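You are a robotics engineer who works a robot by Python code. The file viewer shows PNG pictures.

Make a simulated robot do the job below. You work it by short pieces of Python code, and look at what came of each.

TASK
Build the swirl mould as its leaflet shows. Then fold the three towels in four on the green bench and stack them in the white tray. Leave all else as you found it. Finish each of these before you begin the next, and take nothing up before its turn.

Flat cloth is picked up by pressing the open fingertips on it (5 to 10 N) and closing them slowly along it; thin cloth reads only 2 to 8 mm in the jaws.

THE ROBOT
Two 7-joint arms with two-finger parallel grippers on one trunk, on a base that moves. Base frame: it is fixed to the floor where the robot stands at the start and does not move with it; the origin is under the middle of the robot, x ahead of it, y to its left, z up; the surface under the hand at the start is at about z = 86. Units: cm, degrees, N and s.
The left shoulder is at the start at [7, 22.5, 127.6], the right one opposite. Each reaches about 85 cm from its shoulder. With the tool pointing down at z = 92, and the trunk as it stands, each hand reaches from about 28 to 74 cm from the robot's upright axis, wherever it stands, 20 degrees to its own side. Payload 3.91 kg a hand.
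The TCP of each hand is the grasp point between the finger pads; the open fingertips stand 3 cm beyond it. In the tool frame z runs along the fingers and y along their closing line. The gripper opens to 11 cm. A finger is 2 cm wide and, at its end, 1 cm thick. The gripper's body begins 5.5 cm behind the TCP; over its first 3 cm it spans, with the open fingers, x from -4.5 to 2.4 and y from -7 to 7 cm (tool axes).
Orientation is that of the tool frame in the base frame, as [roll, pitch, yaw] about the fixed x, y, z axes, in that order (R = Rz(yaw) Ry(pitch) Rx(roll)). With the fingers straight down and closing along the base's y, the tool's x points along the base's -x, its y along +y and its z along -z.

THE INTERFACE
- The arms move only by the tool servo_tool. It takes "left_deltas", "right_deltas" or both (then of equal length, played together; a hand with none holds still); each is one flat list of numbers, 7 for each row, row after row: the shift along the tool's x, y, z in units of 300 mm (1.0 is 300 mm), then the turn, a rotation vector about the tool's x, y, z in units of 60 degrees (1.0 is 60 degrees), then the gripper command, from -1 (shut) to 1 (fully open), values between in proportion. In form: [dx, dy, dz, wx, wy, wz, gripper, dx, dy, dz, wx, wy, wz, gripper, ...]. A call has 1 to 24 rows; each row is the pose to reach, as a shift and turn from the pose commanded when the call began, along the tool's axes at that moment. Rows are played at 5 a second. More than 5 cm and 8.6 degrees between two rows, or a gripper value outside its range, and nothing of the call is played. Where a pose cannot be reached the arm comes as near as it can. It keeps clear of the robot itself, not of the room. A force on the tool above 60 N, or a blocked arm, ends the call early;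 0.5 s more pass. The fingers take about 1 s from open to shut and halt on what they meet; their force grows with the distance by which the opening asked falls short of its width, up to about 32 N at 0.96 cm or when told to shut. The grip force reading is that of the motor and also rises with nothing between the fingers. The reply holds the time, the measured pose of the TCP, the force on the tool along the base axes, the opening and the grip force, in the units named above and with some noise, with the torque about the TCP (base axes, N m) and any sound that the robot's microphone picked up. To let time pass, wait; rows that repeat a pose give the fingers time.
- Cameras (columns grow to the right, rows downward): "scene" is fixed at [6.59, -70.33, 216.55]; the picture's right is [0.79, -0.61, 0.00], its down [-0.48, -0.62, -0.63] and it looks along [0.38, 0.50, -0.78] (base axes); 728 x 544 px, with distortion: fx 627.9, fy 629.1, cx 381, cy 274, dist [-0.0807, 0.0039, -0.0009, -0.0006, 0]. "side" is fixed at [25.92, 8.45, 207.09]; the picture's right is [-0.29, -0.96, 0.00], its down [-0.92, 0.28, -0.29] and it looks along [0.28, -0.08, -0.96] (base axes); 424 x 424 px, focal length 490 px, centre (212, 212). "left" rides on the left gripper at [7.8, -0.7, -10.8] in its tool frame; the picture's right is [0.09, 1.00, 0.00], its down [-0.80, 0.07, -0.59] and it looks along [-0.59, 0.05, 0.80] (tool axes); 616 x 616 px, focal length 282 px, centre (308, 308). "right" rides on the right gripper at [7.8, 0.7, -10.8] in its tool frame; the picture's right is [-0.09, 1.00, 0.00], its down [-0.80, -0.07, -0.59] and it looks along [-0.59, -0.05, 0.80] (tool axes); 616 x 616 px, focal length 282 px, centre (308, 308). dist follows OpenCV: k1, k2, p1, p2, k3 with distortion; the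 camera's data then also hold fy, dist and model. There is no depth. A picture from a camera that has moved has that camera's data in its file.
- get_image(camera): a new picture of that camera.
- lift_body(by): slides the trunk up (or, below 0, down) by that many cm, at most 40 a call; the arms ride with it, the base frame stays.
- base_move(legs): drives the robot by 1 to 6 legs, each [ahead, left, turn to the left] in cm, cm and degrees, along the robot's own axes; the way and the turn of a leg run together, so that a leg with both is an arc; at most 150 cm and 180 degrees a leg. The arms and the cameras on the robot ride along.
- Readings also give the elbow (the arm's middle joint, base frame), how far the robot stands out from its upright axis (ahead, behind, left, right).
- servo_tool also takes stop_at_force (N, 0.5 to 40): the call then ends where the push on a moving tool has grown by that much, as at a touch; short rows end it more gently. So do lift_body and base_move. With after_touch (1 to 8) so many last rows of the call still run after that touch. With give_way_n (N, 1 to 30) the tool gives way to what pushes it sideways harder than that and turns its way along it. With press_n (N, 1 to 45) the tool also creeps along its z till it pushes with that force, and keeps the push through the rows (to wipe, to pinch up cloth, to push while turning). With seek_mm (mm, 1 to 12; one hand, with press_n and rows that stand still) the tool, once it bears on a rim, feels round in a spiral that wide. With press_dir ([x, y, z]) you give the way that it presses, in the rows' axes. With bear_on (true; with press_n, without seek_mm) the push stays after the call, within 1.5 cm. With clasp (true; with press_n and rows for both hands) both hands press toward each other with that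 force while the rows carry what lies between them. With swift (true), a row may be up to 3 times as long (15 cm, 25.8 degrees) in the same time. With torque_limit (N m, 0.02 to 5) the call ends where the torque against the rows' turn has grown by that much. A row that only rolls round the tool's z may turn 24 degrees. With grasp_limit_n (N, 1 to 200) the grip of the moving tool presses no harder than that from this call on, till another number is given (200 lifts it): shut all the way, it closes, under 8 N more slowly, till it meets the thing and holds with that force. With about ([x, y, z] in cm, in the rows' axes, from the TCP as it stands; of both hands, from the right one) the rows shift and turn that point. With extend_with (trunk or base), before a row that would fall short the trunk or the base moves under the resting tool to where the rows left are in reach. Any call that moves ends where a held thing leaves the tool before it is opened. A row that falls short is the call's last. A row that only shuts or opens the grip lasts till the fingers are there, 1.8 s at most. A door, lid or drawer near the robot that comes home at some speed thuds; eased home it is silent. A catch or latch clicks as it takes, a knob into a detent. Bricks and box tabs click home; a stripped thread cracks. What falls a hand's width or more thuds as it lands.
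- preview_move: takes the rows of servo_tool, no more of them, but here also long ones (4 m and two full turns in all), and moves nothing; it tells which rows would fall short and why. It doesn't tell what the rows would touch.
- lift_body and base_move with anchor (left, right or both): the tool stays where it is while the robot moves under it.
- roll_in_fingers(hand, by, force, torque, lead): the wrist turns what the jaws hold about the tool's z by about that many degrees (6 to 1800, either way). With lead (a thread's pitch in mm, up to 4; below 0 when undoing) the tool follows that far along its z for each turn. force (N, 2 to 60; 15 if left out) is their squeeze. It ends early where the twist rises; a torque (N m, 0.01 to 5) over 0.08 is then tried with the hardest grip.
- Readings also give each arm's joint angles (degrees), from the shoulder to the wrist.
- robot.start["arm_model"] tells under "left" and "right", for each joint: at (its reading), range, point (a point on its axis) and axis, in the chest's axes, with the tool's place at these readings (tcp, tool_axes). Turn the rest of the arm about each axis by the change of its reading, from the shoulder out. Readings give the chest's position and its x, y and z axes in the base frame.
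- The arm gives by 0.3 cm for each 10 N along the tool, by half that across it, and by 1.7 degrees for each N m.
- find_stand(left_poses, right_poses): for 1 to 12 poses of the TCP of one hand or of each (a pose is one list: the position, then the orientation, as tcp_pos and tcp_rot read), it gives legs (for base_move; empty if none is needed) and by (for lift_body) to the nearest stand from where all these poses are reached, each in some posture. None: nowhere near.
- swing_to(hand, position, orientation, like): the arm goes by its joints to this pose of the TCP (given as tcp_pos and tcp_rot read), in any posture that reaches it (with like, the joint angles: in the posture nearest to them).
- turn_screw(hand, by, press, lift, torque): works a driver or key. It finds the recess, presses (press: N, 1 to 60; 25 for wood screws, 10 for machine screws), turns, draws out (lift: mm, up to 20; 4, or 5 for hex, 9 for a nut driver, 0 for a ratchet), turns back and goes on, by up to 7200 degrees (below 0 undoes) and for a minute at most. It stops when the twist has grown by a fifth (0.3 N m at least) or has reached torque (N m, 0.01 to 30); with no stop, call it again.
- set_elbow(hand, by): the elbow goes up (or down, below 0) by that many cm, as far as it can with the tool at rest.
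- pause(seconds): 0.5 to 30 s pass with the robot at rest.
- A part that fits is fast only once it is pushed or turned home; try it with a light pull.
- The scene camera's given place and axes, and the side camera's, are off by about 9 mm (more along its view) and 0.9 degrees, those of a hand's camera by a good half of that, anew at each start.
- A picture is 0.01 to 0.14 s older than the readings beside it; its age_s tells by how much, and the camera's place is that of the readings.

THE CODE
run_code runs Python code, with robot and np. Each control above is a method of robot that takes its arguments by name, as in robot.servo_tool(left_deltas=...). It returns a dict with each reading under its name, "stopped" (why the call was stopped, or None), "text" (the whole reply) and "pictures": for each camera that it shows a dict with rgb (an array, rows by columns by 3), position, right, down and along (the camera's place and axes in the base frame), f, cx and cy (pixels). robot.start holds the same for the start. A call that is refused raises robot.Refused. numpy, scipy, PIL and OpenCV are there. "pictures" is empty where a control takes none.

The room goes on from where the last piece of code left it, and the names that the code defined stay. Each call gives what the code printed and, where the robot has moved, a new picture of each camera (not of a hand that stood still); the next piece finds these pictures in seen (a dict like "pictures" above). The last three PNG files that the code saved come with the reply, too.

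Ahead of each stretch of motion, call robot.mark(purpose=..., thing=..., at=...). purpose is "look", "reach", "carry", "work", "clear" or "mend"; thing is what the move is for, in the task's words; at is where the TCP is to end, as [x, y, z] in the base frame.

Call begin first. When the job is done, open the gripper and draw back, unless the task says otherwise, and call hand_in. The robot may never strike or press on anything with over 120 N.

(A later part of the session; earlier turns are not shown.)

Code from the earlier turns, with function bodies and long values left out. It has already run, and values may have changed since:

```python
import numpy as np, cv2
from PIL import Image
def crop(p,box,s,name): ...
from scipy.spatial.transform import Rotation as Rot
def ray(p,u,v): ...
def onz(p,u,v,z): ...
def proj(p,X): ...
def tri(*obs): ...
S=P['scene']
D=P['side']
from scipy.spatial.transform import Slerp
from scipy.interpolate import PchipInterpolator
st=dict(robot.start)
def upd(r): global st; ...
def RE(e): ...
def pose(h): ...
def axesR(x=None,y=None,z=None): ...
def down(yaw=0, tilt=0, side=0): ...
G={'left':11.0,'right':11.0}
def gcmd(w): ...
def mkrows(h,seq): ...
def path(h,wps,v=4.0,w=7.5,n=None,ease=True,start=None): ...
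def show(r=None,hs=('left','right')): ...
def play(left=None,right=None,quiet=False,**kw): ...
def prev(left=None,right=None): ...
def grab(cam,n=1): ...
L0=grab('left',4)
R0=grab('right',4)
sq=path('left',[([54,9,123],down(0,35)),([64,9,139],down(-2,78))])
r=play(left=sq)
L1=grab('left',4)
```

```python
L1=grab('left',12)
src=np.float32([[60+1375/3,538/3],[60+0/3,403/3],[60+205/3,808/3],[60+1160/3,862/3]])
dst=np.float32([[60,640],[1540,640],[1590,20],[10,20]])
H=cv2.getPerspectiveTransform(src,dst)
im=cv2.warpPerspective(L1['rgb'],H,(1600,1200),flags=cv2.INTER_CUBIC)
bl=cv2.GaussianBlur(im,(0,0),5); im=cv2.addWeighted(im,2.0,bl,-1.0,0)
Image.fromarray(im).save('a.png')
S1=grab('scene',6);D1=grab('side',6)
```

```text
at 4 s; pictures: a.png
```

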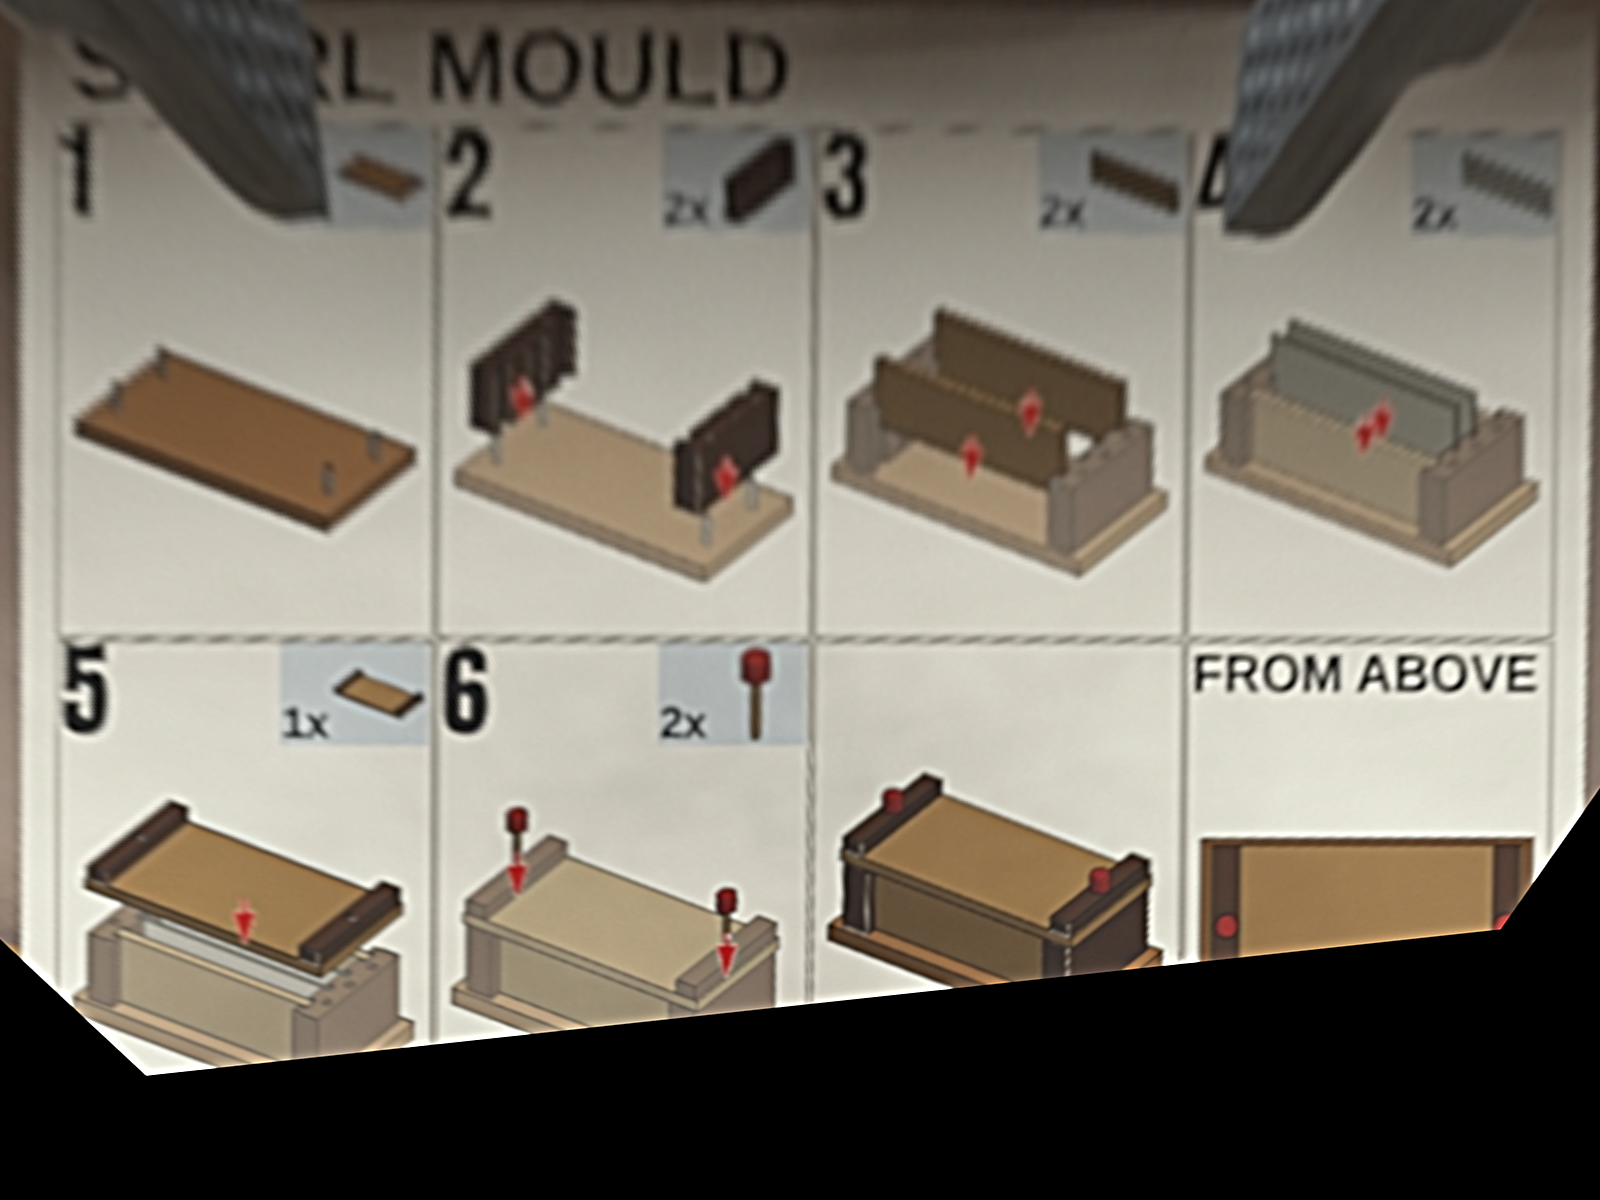

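```python
from scipy.optimize import least_squares
AM=robot.start['arm_model']
def fk(h,q,chest=None):
    m=AM[h]; R=np.eye(3); t=np.zeros(3); pts=[]
    for i in range(7):
        a=np.array(m['axis'][i]); a=a/np.linalg.norm(a); p=np.array(m['point'][i])
        pts.append(R@p+t)
        Ri=Rot.from_rotvec(a*np.radians(q[i]-m['at'][i])).as_matrix()
        t=t+R@(p-Ri@p); R=R@Ri
    tcp=R@np.array(m['tcp'])+t; A=R@np.array(m['tool_axes']).T
    cp,cA=(np.array(st['chest position']),np.array(st['chest axes']).T) if chest is None else chest
    return cA@tcp+cp, Rot.from_matrix(cA@A), np.array(pts)@cA.T+cp
p,R,pts=fk('left',st['left_joint angles']); print(p,R.as_euler('xyz',degrees=True),st['left_tcp_pos'],st['left_tcp_rot']);print(pts)
def ik(h,p,R,q0=None,chest=None,wq=0.002):
    q0=np.array(st[h+'_joint angles'] if q0 is None else q0,float); rg=np.array(AM[h]['range'])
    def f(q):
        pp,RR,_=fk(h,q,chest); return np.r_[pp-p,np.degrees((RR*R.inv()).as_rotvec())*0.3,wq*(q-q0)]
    s=least_squares(f,np.clip(q0,rg[:,0]+1.1,rg[:,1]-1.1),bounds=(rg[:,0]+1,rg[:,1]-1))
    return s.x.round(1),round(float(np.linalg.norm(s.fun[:6])),2),fk(h,s.x,chest)[2].round(1)
print(st['chest position'],st['stands out'])
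for h,p,yaw,q7 in [('right',[38,-30,94],90,50),('right',[49,0,97],180,-20),('right',[49,22.5,97],180,0),('right',[49,22.5,97],0,160),('left',[38.4,-14.4,94],-90,80),('left',[49,22.5,97],-180,-20),('right',[49,11,97],90,90)]:
    q0=np.array(robot.start[h+'_joint angles']);q0[6]=q7
    q,e,pts=ik(h,np.array(p),down(yaw),q0); print(h,p,yaw,q,e,pts[3],pts[4])
print('robot base front',onz(D1,262,350,25),onz(D1,262,350,30))
crop(D1,(80,100,260,330),6,'a.png')
crop(S1,(150,120,470,380),4,'b.png')
```

```text
[ 63.26   9.23 139.32] [179.97  78.15 177.92] [63.82, 9.11, 139.04] [179.6, 77.9, 177.6]
[[  6.96  15.53 127.68]
 [  6.96  22.53 127.67]
 [ 11.8   27.04 133.77]
 [ 24.33  36.   148.19]
 [ 39.07  11.53 147.93]
 [ 44.68   9.89 143.23]
 [ 50.06   9.7  142.09]]
[0.48, -0.1, 127.66] [67.0, 26.0, 43.0, 54.0]
right [38, -30, 94] 90 [-51.1 125.1  25.1 120.9 -52.8   3.4  54.7] 0.0 [ 22.  -46.5 137.6] [ 37.6 -29.7 120.5]
right [49, 0, 97] 180 [-65.  146.   52.9 113.  -39.    7.  -11.6] 9.75 [ 30.8 -37.9 137.5] [ 41.6 -14.9 124.6]
right [49, 22.5, 97] 180 [-65.  146.   57.  119.3 -22.4   2.7  -4. ] 24.76 [ 30.8 -37.9 137.6] [ 38.6 -13.1 125.7]
right [49, 22.5, 97] 0 [-65.  146.   56.4 119.2 -21.8   2.2 171. ] 24.8 [ 30.8 -37.9 137.6] [ 38.6 -13.2 125.5]
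left [38.4, -14.4, 94] -90 [  99.   -16.8 -113.9   78.6  -65.5   13.6   96.6] 0.0 [ 34.9  12.1 131.3] [ 36.7 -14.2 120.3]
left [49, 22.5, 97] -180 [ 111.2   39.8 -128.    99.2  -63.8   12.2  -33.2] 0.0 [ 29.8  40.5 135.2] [ 47.7  21.6 123.3]
right [49, 11, 97] 90 [-65.  146.   54.7 116.7 -29.4   4.3  82.7] 16.6 [ 30.8 -37.9 137.5] [ 39.9 -13.9 125. ]
robot base front [24.87 -9.94 25.  ] [24.9  -9.44 30.  ]
at 4 s; pictures: a.png, b.png
```

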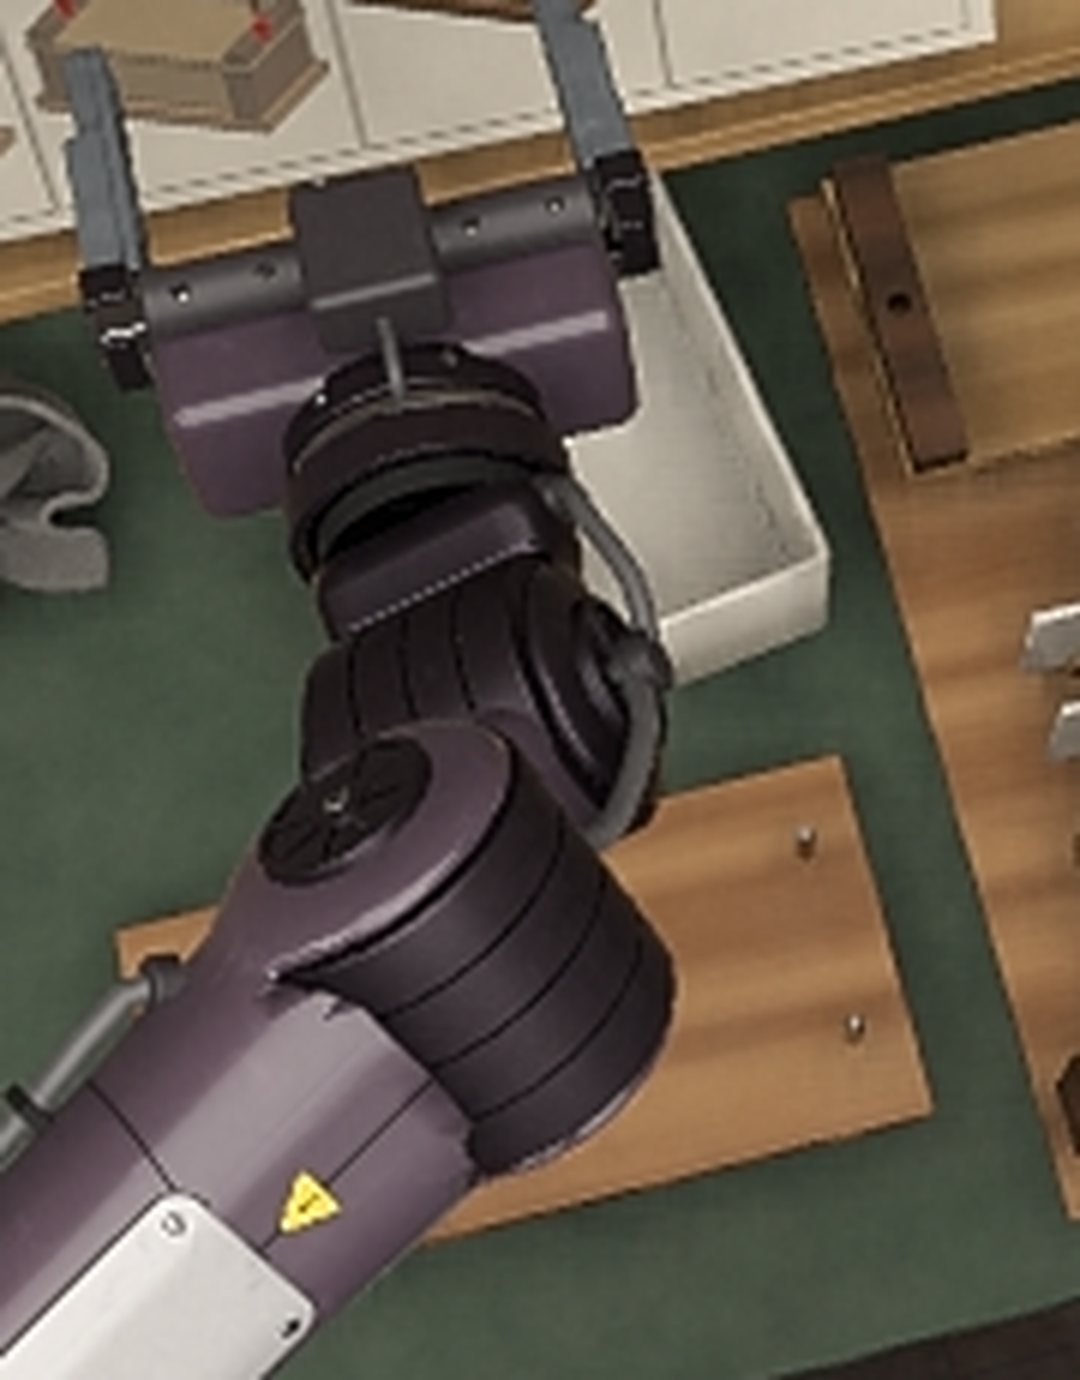

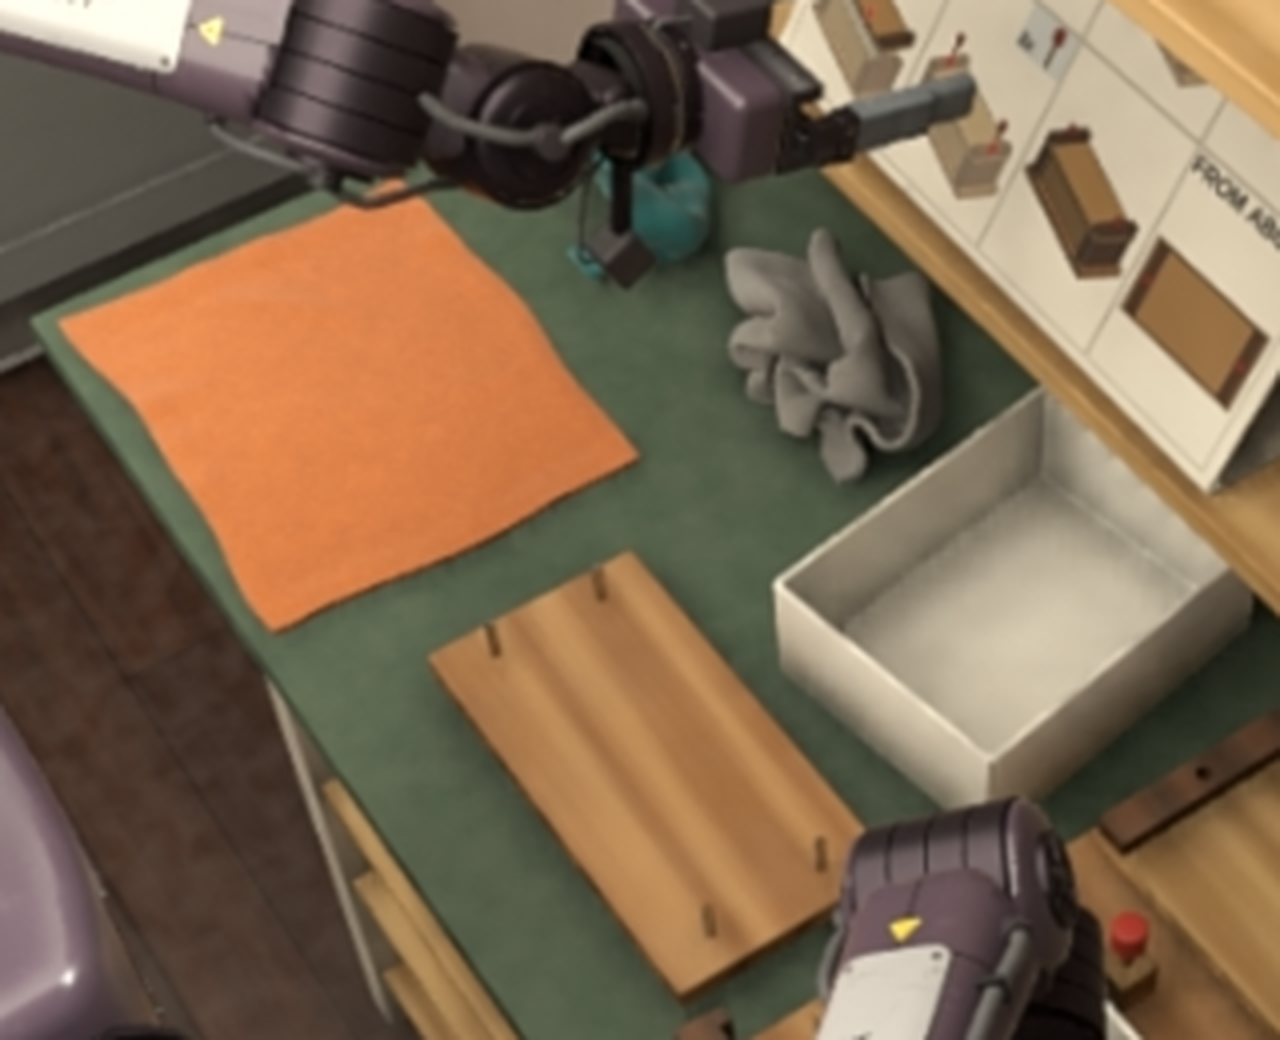

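```python
for tgt,yaw in [([49,0,100],0),([49,0,100],90),([49,11,100],90),([49,22,100],90)]:
    print('---',tgt,yaw); prev(right=path('right',[([38,-30,104],down(90)),(tgt,down(yaw))]))
ql=np.array(robot.start['left_joint angles'])
import itertools
for p,yaw in [([38,-30,104],90),([38,-30,94],90),([49,0,97],180),([49,0,97],0),([49,11,97],90),([49,22.5,97],0),([57.5,-24,94],90)]:
    best=[]
    for q0 in ([100,30,-115,95,-70,20,60],[100,30,115,95,-70,20,60],[100,30,115,95,70,20,60],[100,30,-115,95,70,20,60]):
        q,e,pts=ik('right',np.array(p),down(yaw),q0)
        if e<0.1: print(p,yaw,q0[2],q0[4],q,pts[3],pts[4])
Image.fromarray(D1['rgb']).resize((1272,1272),Image.LANCZOS).save('a.png')
Image.fromarray(S1['rgb']).resize((1456,1088),Image.LANCZOS).save('b.png')
```

```text
--- [49, 0, 100] 0
right hand would fall short: row 20, 21, 22, 23, 24 (row 20: joint 1, 2 at its end (1 is at the shoulder); short by 2.5 cm and 5.0 degrees; another posture of the arm reaches the last pose; with extend_with the robot looks for a place from which the rows are in reach)
--- [49, 0, 100] 90
right hand would fall short: row 18, 19, 20, 21, 22 (row 18: joint 1, 2 at its end (1 is at the shoulder); short by 2.1 cm and 0.0 degrees; another posture of the arm reaches the last pose; with extend_with the robot looks for a place from which the rows are in reach)
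--- [49, 11, 100] 90
right hand would fall short: row 17, 18, 19, 20, 21, 22, 23, 24 (row 17: joint 1, 2 at its end (1 is at the shoulder); short by 1.0 cm and 0.0 degrees; another posture of the arm reaches the last pose; with extend_with the robot looks for a place from which the rows are in reach)
--- [49, 22, 100] 90
right hand would fall short: row 16, 17, 18, 19, 20, 21, 22, 23, 24 (row 16: joint 1, 2 at its end (1 is at the shoulder); short by 2.8 cm and 0.0 degrees; no clear posture reaches the last pose from here; it does with the base 7.1 cm ahead and 7.1 to the left; it does with the tool turned by [30.0, 0.0, 0.0] degrees about the base axes; with extend_with the robot looks for a place from which the rows are in reach)
[38, -30, 104] 90 -115 -70 [ 123.8   69.4 -122.8  124.   -83.     8.9   51.8] [ 17.6 -50.  133.5] [ 37.1 -29.3 130.4]
[38, -30, 104] 90 -115 70 [ 142.4   62.2 -146.   125.4  -71.6   13.7   54.1] [ 17.4 -48.5 138.6] [ 36.6 -29.  130.3]
[38, -30, 94] 90 -115 -70 [ 105.2   68.  -123.   118.9  -70.7   -3.9   48.6] [ 19.6 -49.6 130. ] [ 38.4 -30.3 120.5]
[38, -30, 94] 90 -115 70 [ 123.    60.3 -146.   120.2  -59.5    1.    52.3] [ 21.1 -48.  134.9] [ 37.9 -29.9 120.5]
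[49, 0, 97] 180 -115 -70 [ 110.2    2.5 -126.5   85.8  -55.8   22.6   -6.4] [ 35.6 -22.2 137. ] [ 46.1   0.3 122.9]
[49, 0, 97] 180 -115 70 [ 123.1   -8.8 -146.    90.1  -28.3   32.6   10.5] [ 32.6 -16.8 142.4] [ 45.   -0.7 122.3]
[49, 0, 97] 0 -115 -70 [  92.8    9.3 -102.2   79.8  -78.9    4.8  160.7] [ 36.9 -25.4 128.7] [ 48.4   0.2 123.5]
[49, 0, 97] 0 -115 70 [ 107.5    4.1 -122.6   84.9  -60.1   20.1  171. ] [ 35.9 -23.  135.7] [ 46.5   0.4 123. ]
[49, 11, 97] 90 -115 -70 [  98.2  -13.9 -113.2   60.8  -71.5   19.    76.2] [ 35.5 -13.5 131. ] [ 46.6  11.6 123.1]
[49, 11, 97] 90 -115 70 [ 115.7  -22.  -139.4   71.3  -36.7   39.4  102.1] [ 32.2 -10.  138.2] [ 44.4  10.  121.8]
[57.5, -24, 94] 90 -115 -70 [ 100.5   29.9 -124.9   72.4  -64.1   17.3   43.7] [ 33.5 -36.  131.4] [ 56.  -22.4 120.2]
[57.5, -24, 94] 90 115 70 [110.7 -18.7 146.   77.3  44.8  28.9 119.4] [ 34.5 -13.9 136.3] [ 54.4 -25.8 119.6]
[57.5, -24, 94] 90 -115 70 [ 110.6   22.5 -146.    77.   -46.1   28.3   56.2] [ 33.9 -32.9 136. ] [ 54.5 -22.  119.6]
at 4 s; pictures: scene, side, a.png, b.png
```

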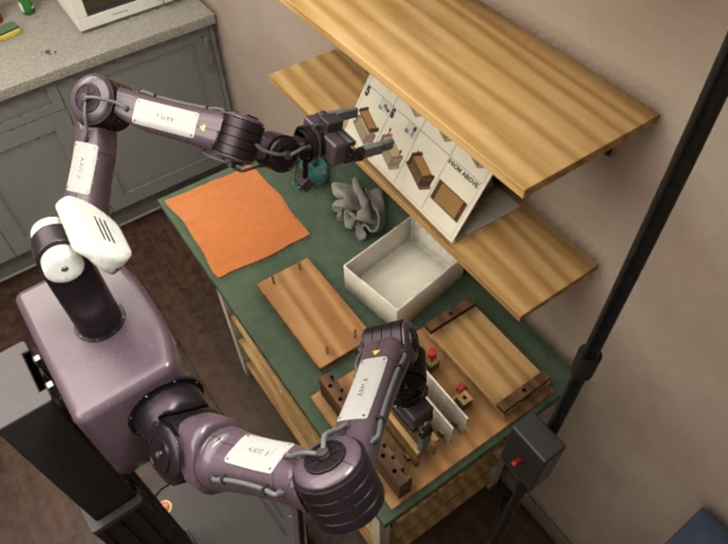

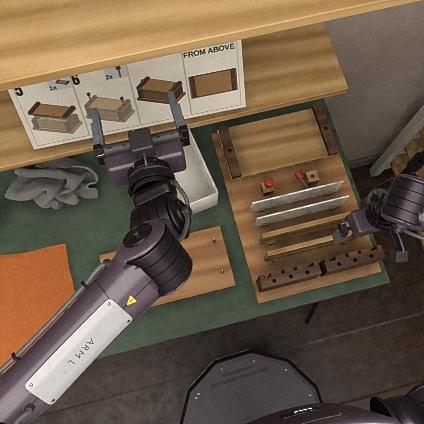

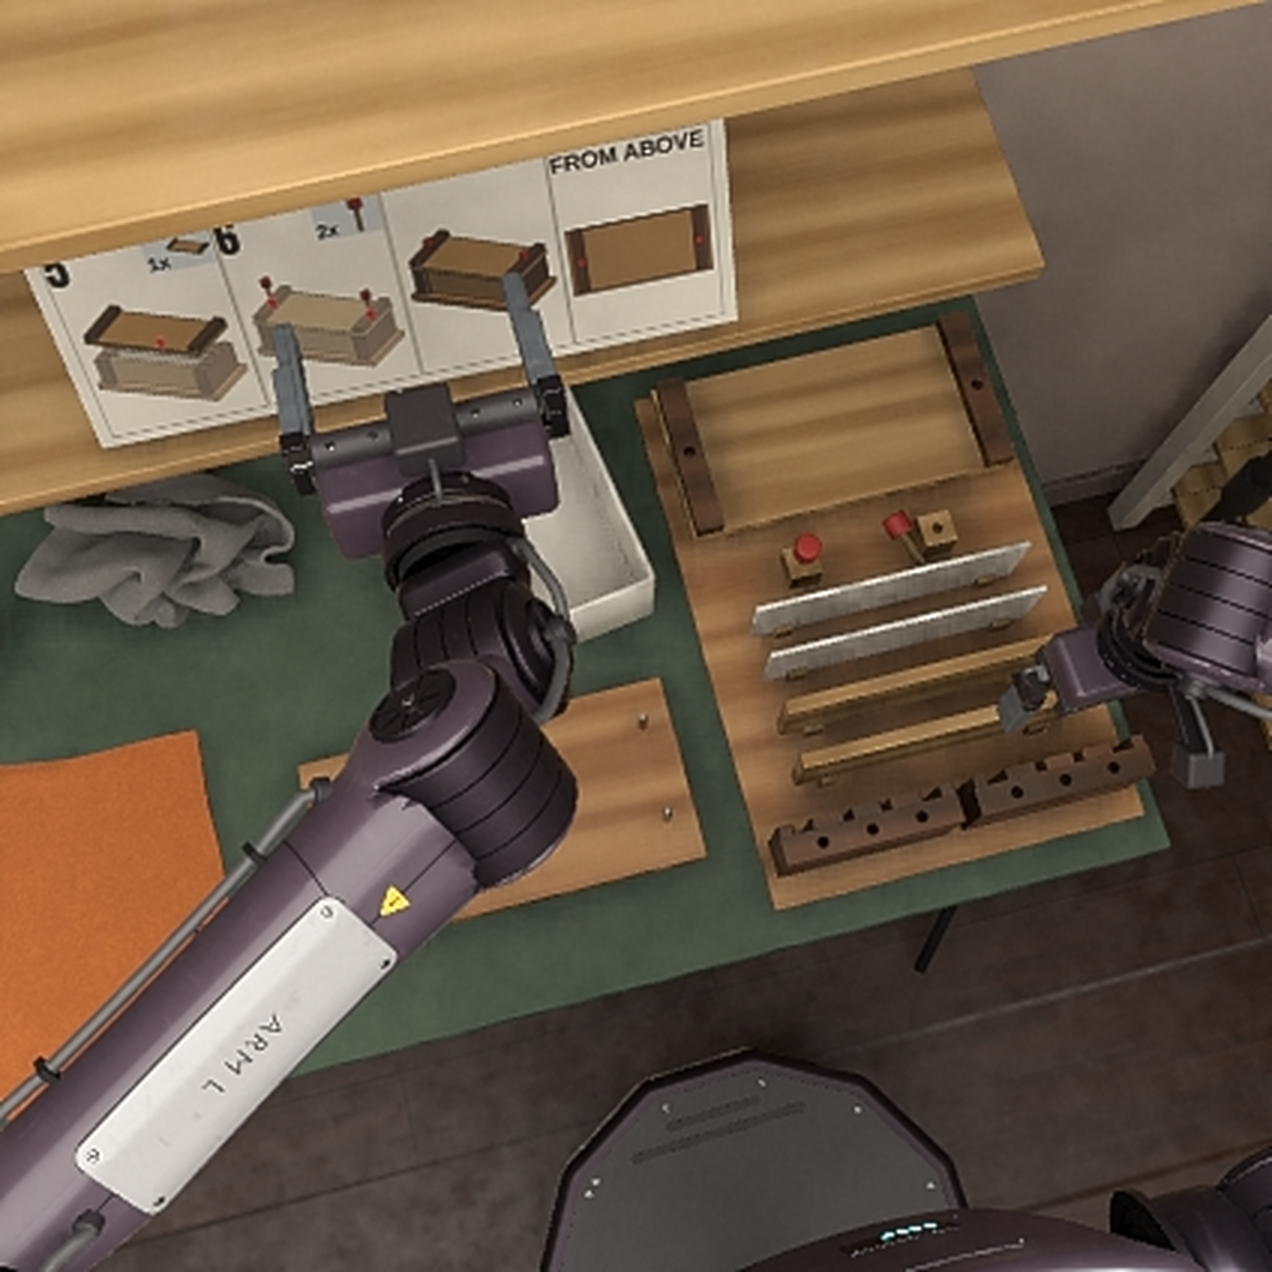

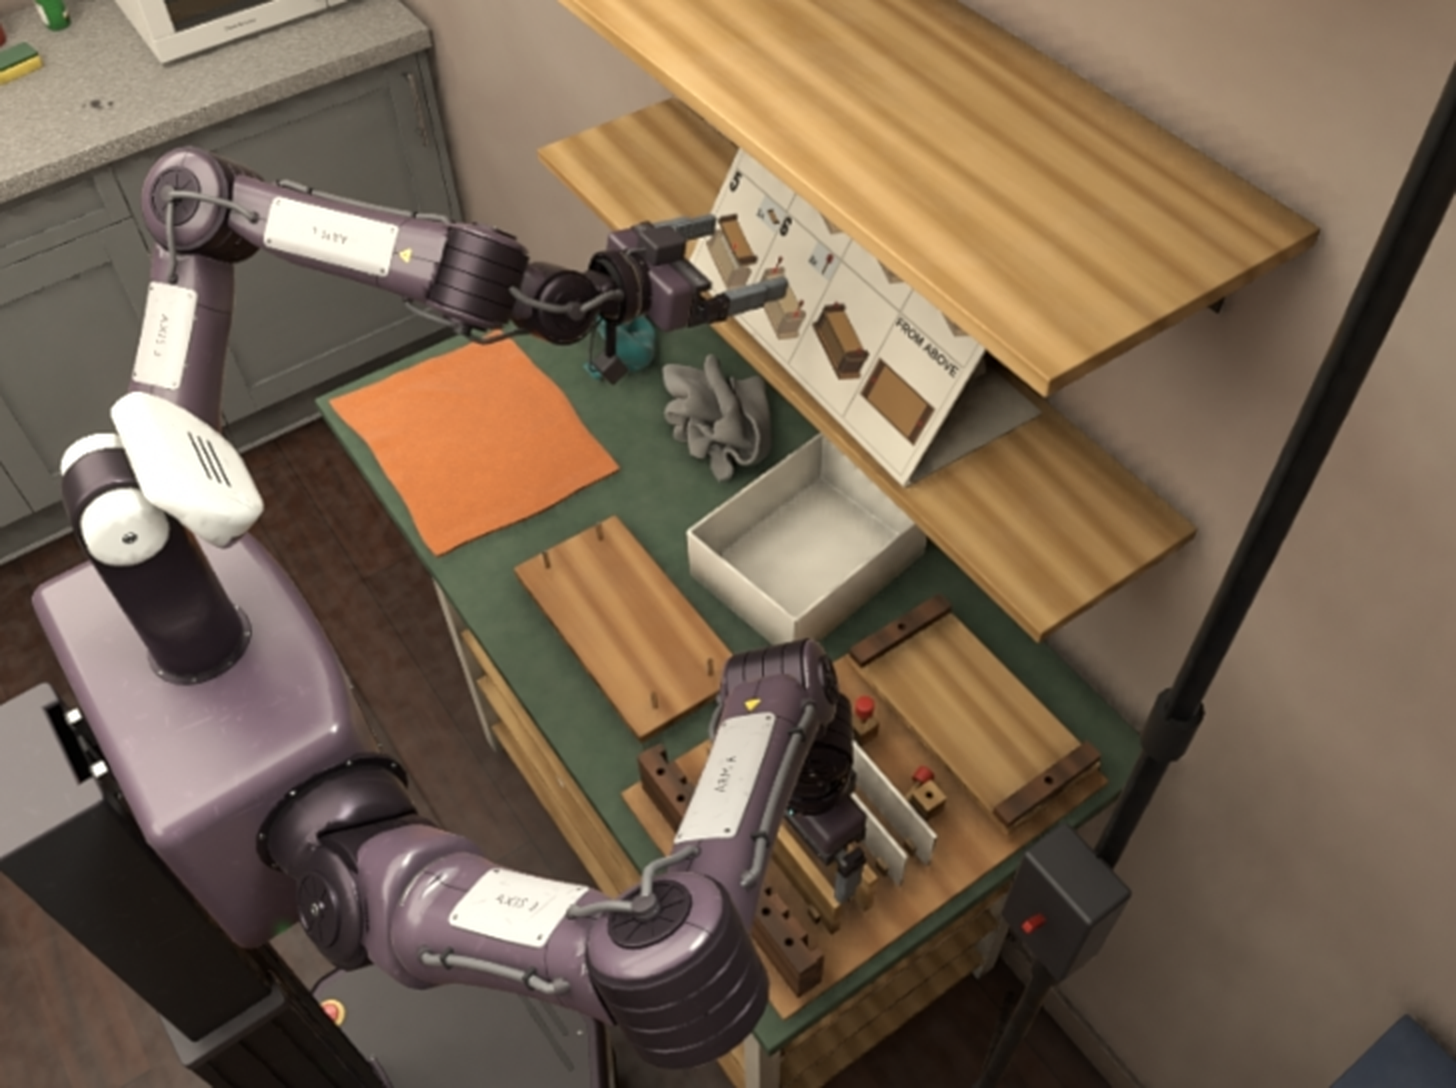

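```python
def bearing(p,u,v):
    o,d=ray(p,u,v); return o[:2],d[:2]/np.linalg.norm(d[:2])
def isect(b1,b2):
    t=np.linalg.solve(np.stack([b1[1],-b2[1]],1),b2[0]-b1[0]); return b1[0]+t[0]*b1[1]
b1=bearing(S1,582,365); b2=bearing(R0,222,212); b3=bearing(R0,180,275); b4=bearing(D1,412,165)
print(isect(b1,b2),isect(b1,b3),isect(b1,b4))
pp=isect(b1,b3)
o,d=ray(S1,535,455); print('box',o+d*np.linalg.norm(pp-o[:2])/np.linalg.norm(d[:2]))
# joint-space swing check
q0=np.array(st['right_joint angles']); q1,e,_=ik('right',np.array([38,-30,105]),down(90),[123.8,69.4,-130,124,-75,8.9,51.8]); print(q1,e)
for s in np.linspace(0,1,9):
    p,R,pts=fk('right',q0+(q1-q0)*s); print(p,R.as_euler('xyz',degrees=True),pts[3],pts[4])
Image.fromarray(R0['rgb']).resize((1232,1232),Image.LANCZOS).save('a.png')
```

```text
[ 54.45 -52.81] [ 55.19 -52.54] [ 56.27 -52.14]
box [ 55.07 -52.2  110.9 ]
[ 129.6   68.3 -127.5  124.4  -82.2   11.2   52.2] 0.0
[ 42.13 -30.89 106.81] [ 180.      0.12 -179.83] [ 18.8  -45.81 142.49] [ 39.87 -29.14 132.76]
[ 40.06 -38.25 108.44] [-179.9     3.26  178.58] [ 12.29 -48.35 142.03] [ 36.92 -36.1  134.3 ]
[ 37.46 -41.29 107.62] [ 176.13    5.12 -179.5 ] [  7.48 -50.34 138.96] [ 33.92 -40.92 133.57]
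[ 36.04 -40.32 105.42] [ 170.47    7.3  -172.7 ] [  5.31 -51.69 134.55] [ 32.32 -42.97 131.25]
[ 36.04 -36.59 103.42] [ 166.12   10.76 -160.79] [  5.95 -52.4  130.35] [ 32.62 -42.25 128.85]
[ 36.67 -31.96 102.49] [ 165.75   14.51 -144.32] [  8.78 -52.48 127.75] [ 34.17 -39.36 127.6 ]
[ 37.21 -28.41 102.54] [ 170.04   15.45 -124.75] [ 12.59 -52.   127.64] [ 35.84 -35.39 127.9 ]
[ 37.6 -27.5 103.3] [ 176.19   10.61 -105.37] [ 15.92 -51.06 130.16] [ 36.8  -31.58 129.34]
[ 38.03 -29.99 105.02] [-179.93   -0.02  -89.96] [ 17.41 -49.76 134.76] [ 36.86 -29.1  131.37]
at 4 s; pictures: a.png
```

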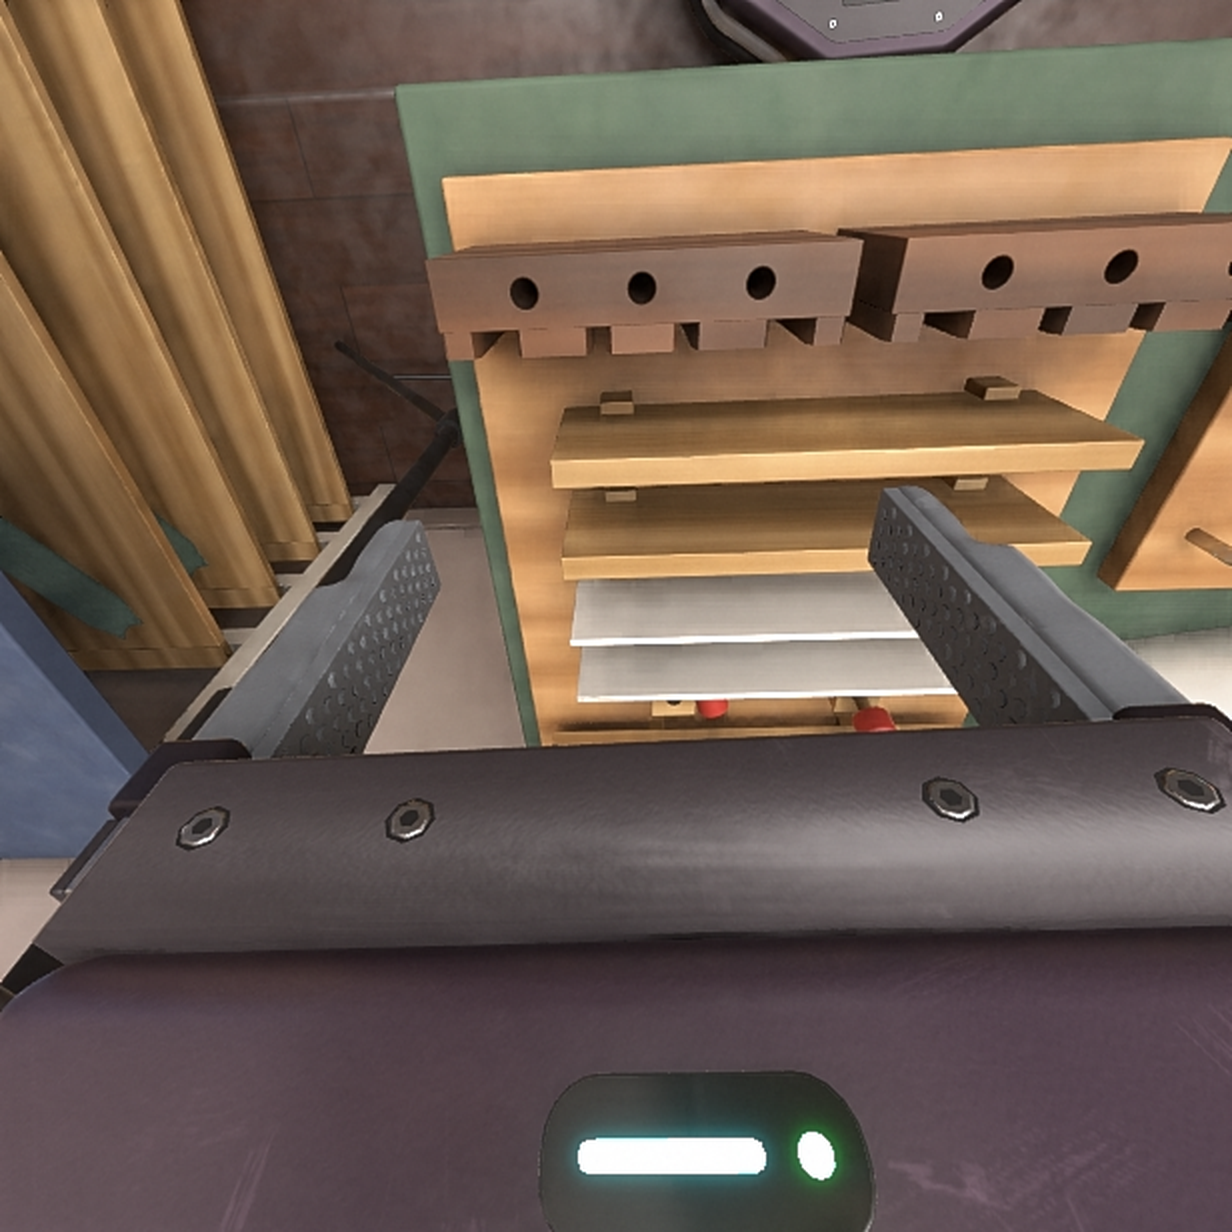

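```python
tp=np.array([38.2,-30.0,106.0]); tR=down(88)
q1,e,_=ik('right',tp,tR,[128,66,-132,124,-74,10,54]); print(q1,e)
robot.mark(purpose='reach',thing='first end wall of the mould',at=[38.2,-30,94])
r=upd(robot.swing_to(hand='right',position=tp.tolist(),orientation=tR.as_euler('xyz',degrees=True).tolist(),like=q1.tolist())); show(r)
R1=grab('right',6)
Image.fromarray(R1['rgb']).resize((1232,1232),Image.LANCZOS).save('a.png')
print(R1['position'],R1['tcp'][0])
```

```text
[ 133.7   67.1 -130.4  124.2  -81.8   13.4   54.3] 0.0
left p [63.82, 9.08, 139.06] rot [179.5, 77.9, 177.6] F [0.1, -2.0, 1.2] T [0.04, 0.46, 0.63] w 11.01 gf 0.2 J [141.9, 29.9, -114.9, 103.0, -54.4, -29.5, 157.6] el [24.3, 35.9, 148.3]
right p [38.2, -29.96, 106.01] rot [179.8, 0.0, -92.1] F [-0.4, 0.1, -1.3] T [-0.03, 0.02, -0.11] w 11.01 gf 0.1 J [130.5, 68.5, -125.6, 125.1, -84.3, 12.8, 54.8] el [17.3, -49.8, 134.8]
[ 37.25 -37.73 116.79] [ 38.2  -29.96 106.01]
at 10 s; pictures: scene, right, side, a.png
```

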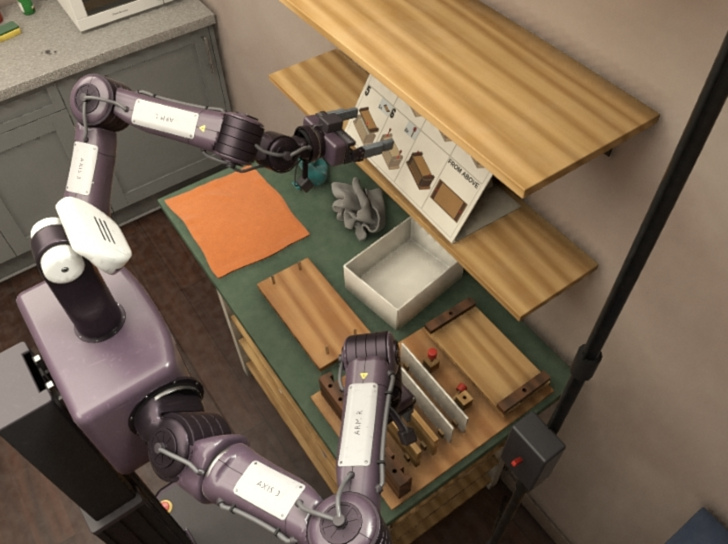

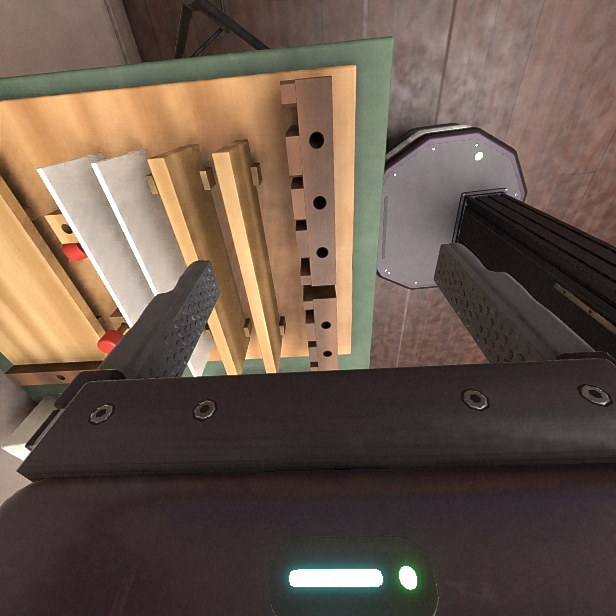

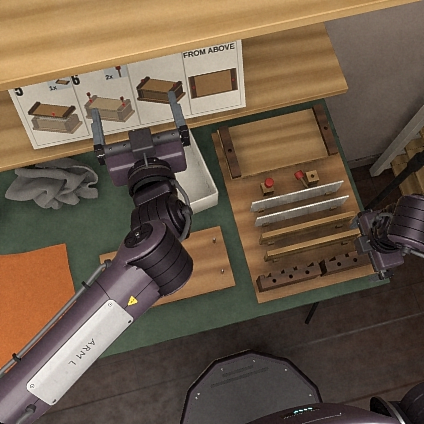

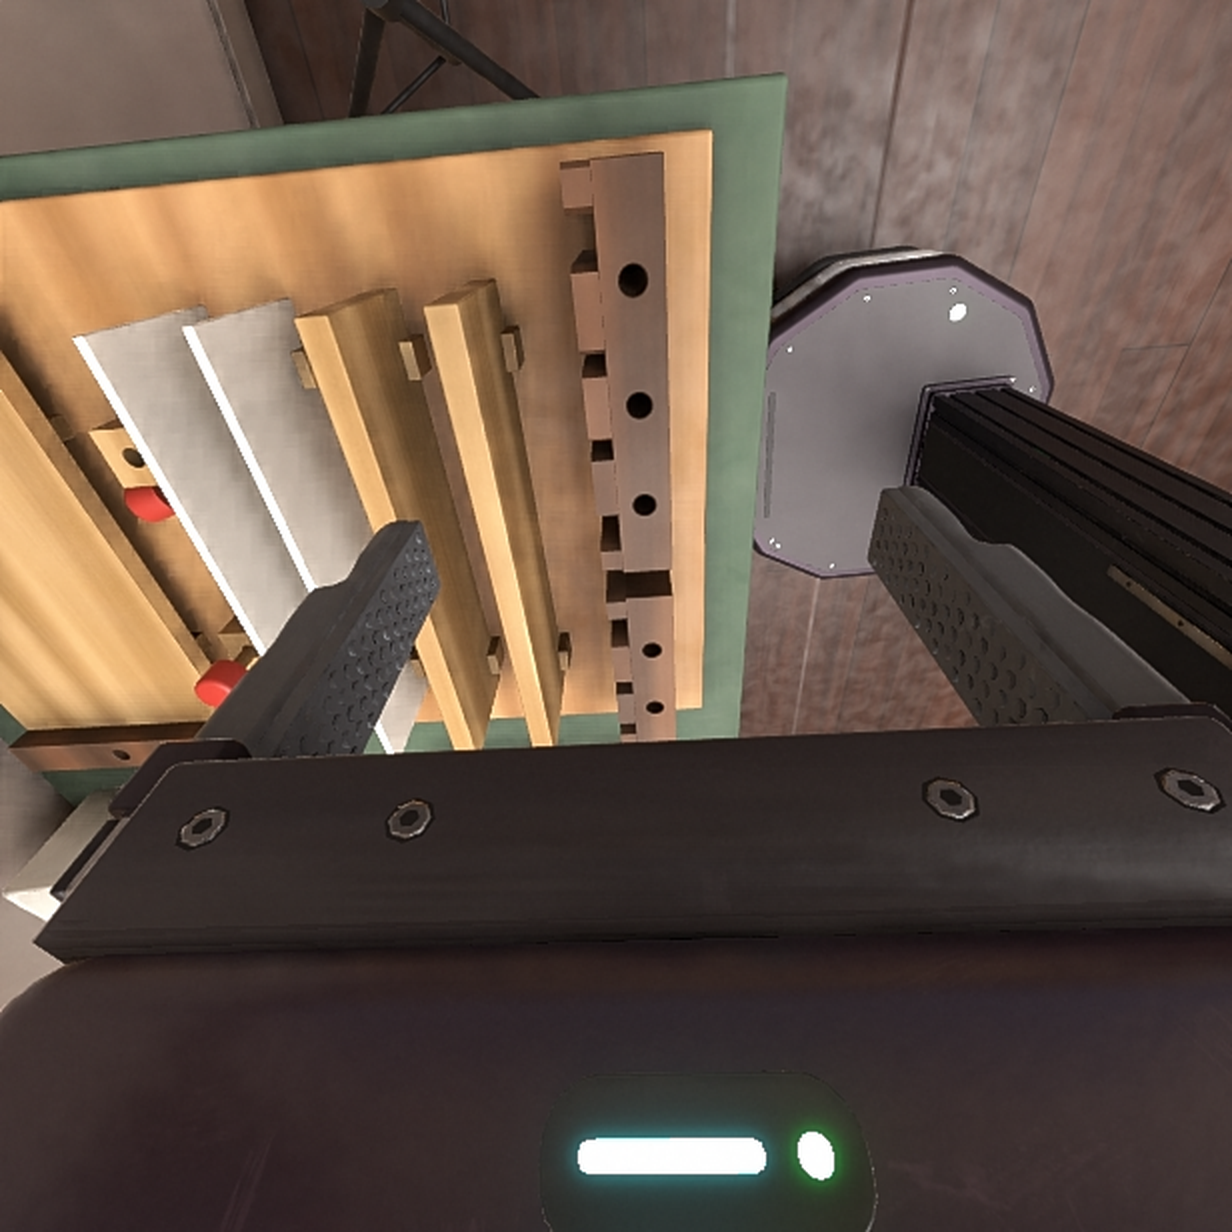

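```python
def gray(p): 
    if 'g' not in p: p['g']=p['rgb'].astype(np.float32)
    return p['g']
def blob(p,u,v,r=12,dark=True):
    g=gray(p).mean(2); s=8
    x0=int(u-r);y0=int(v-r); sub=g[y0:y0+2*r+1,x0:x0+2*r+1]
    big=cv2.resize(sub,None,fx=s,fy=s,interpolation=cv2.INTER_LINEAR)
    c=big[int((v-y0)*s)-8:int((v-y0)*s)+8,int((u-x0)*s)-8:int((u-x0)*s)+8].mean(); bg=np.median(sub)
    th=0.4*c+0.6*bg
    m=((big<th) if dark else (big>th)).astype(np.uint8)
    n,lab=cv2.connectedComponents(m); k=lab[int((v-y0)*s),int((u-x0)*s)]
    cs,_=cv2.findContours((lab==k).astype(np.uint8),cv2.RETR_EXTERNAL,cv2.CHAIN_APPROX_NONE)
    (cx,cy),(a,b),ang=cv2.fitEllipse(cv2.convexHull(max(cs,key=len)))
    return x0+(cx+.5)/s,y0+(cy+.5)/s,a/s,b/s
def zoom(items,name='a.png',r=14,s=10,cols=6):
    tiles=[]
    from PIL import ImageDraw
    for p,u,v in items:
        x0=int(u-r);y0=int(v-r)
        im=Image.fromarray(p['rgb']).crop((x0,y0,x0+2*r,y0+2*r)).resize((2*r*s,2*r*s),Image.BICUBIC)
        d=ImageDraw.Draw(im); X=(u-x0)*s;Y=(v-y0)*s
        d.line([X-12,Y,X-3,Y],fill=(0,255,255));d.line([X+3,Y,X+12,Y],fill=(0,255,255));d.line([X,Y-12,X,Y-3],fill=(0,255,255));d.line([X,Y+3,X,Y+12],fill=(0,255,255))
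        d.text((3,3),'%d: %.1f,%.1f'%(len(tiles),u,v),fill=(255,255,0)); tiles.append(im)
    rows=int(np.ceil(len(tiles)/cols)); W=2*r*s
    out=Image.new('RGB',(W*min(cols,len(tiles)),W*rows))
    for i,t in enumerate(tiles): out.paste(t,((i%cols)*W,(i//cols)*W))
    out.save(name)
def camT(p):
    # tool pose that belongs to the picture, from its told camera pose
    return p['tcp']
CAM0={}
for h,p in (('left',L0),('right',R0)):
    tp_,tR_=p['tcp']; CAM0[h]=(tR_.inv().apply(p['position']-tp_),tR_.inv()*Rot.from_matrix(np.stack([p['right'],p['down'],p['along']],1)))
    print(h,CAM0[h][0],CAM0[h][1].as_matrix())
tp_,tR_=R1['tcp']; print(tR_.inv().apply(R1['position']-tp_),(CAM0['right'][1].inv()*tR_.inv()*Rot.from_matrix(np.stack([R1['right'],R1['down'],R1['along']],1))).as_rotvec(degrees=True))
holes={'A':((524,293),(632,280)),'B':((641,288),(638,404)),'C':((761,283),(644,504)),'D':((997,272),(652,650)),'E':((1121,267),(654,707))}
OBS=[]
for k,(a,b) in holes.items():
    for p,uv in ((R0,a),(R1,b)):
        x=blob(p,uv[0]/2,uv[1]/2,r=11 if p is R0 or k in 'AB' else 8); print(k,np.array(x)); OBS.append((p,'right','h'+k,x[0],x[1]))
cor={'bench':((397,86),(786,73)),'board':((443,179),(712,130)),'w1or':((427,259),(664,153)),'w1ol':((862,240),(669,569)),'s1n':((552,461),(441,304)),'s1f':((553,488),(424,307)),'s2n':((563,558),(329,316)),'s2f':((564,579),(296,319)),'d1':((571,642),(188,328)),'d2':((579,698),(79,338))}
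it=[]
for k,(a,b) in cor.items(): it+=[(R0,a[0]/2,a[1]/2),(R1,b[0]/2,b[1]/2)]
it+=[(R0,210,260.5),(R0,220,292),(R0,441,244.5),(R0,434,281)]
zoom(it,r=12,s=10)
```

```text
left [  7.73  -0.74 -10.86] [[ 0.09 -0.8  -0.59]
 [ 1.    0.07  0.05]
 [-0.   -0.59  0.8 ]]
right [  7.78   0.66 -10.78] [[-0.09 -0.8  -0.59]
 [ 1.   -0.07 -0.05]
 [ 0.   -0.59  0.8 ]]
[  7.8    0.7  -10.78] [ 0.    0.03 -0.04]
A [262.24 146.72  14.04  16.73]
A [316.62 140.21  14.87  17.11]
B [321.02 144.07  14.31  16.44]
B [319.78 202.74  13.22  13.53]
C [380.52 141.45  14.21  17.36]
C [322.35 252.54  10.89  11.77]
D [498.84 136.26  12.87  19.41]
D [326.01 325.19   7.39   9.64]
E [560.67 133.46  12.17  20.71]
E [327.47 353.82   6.09   8.86]
at 10 s; pictures: a.png
```

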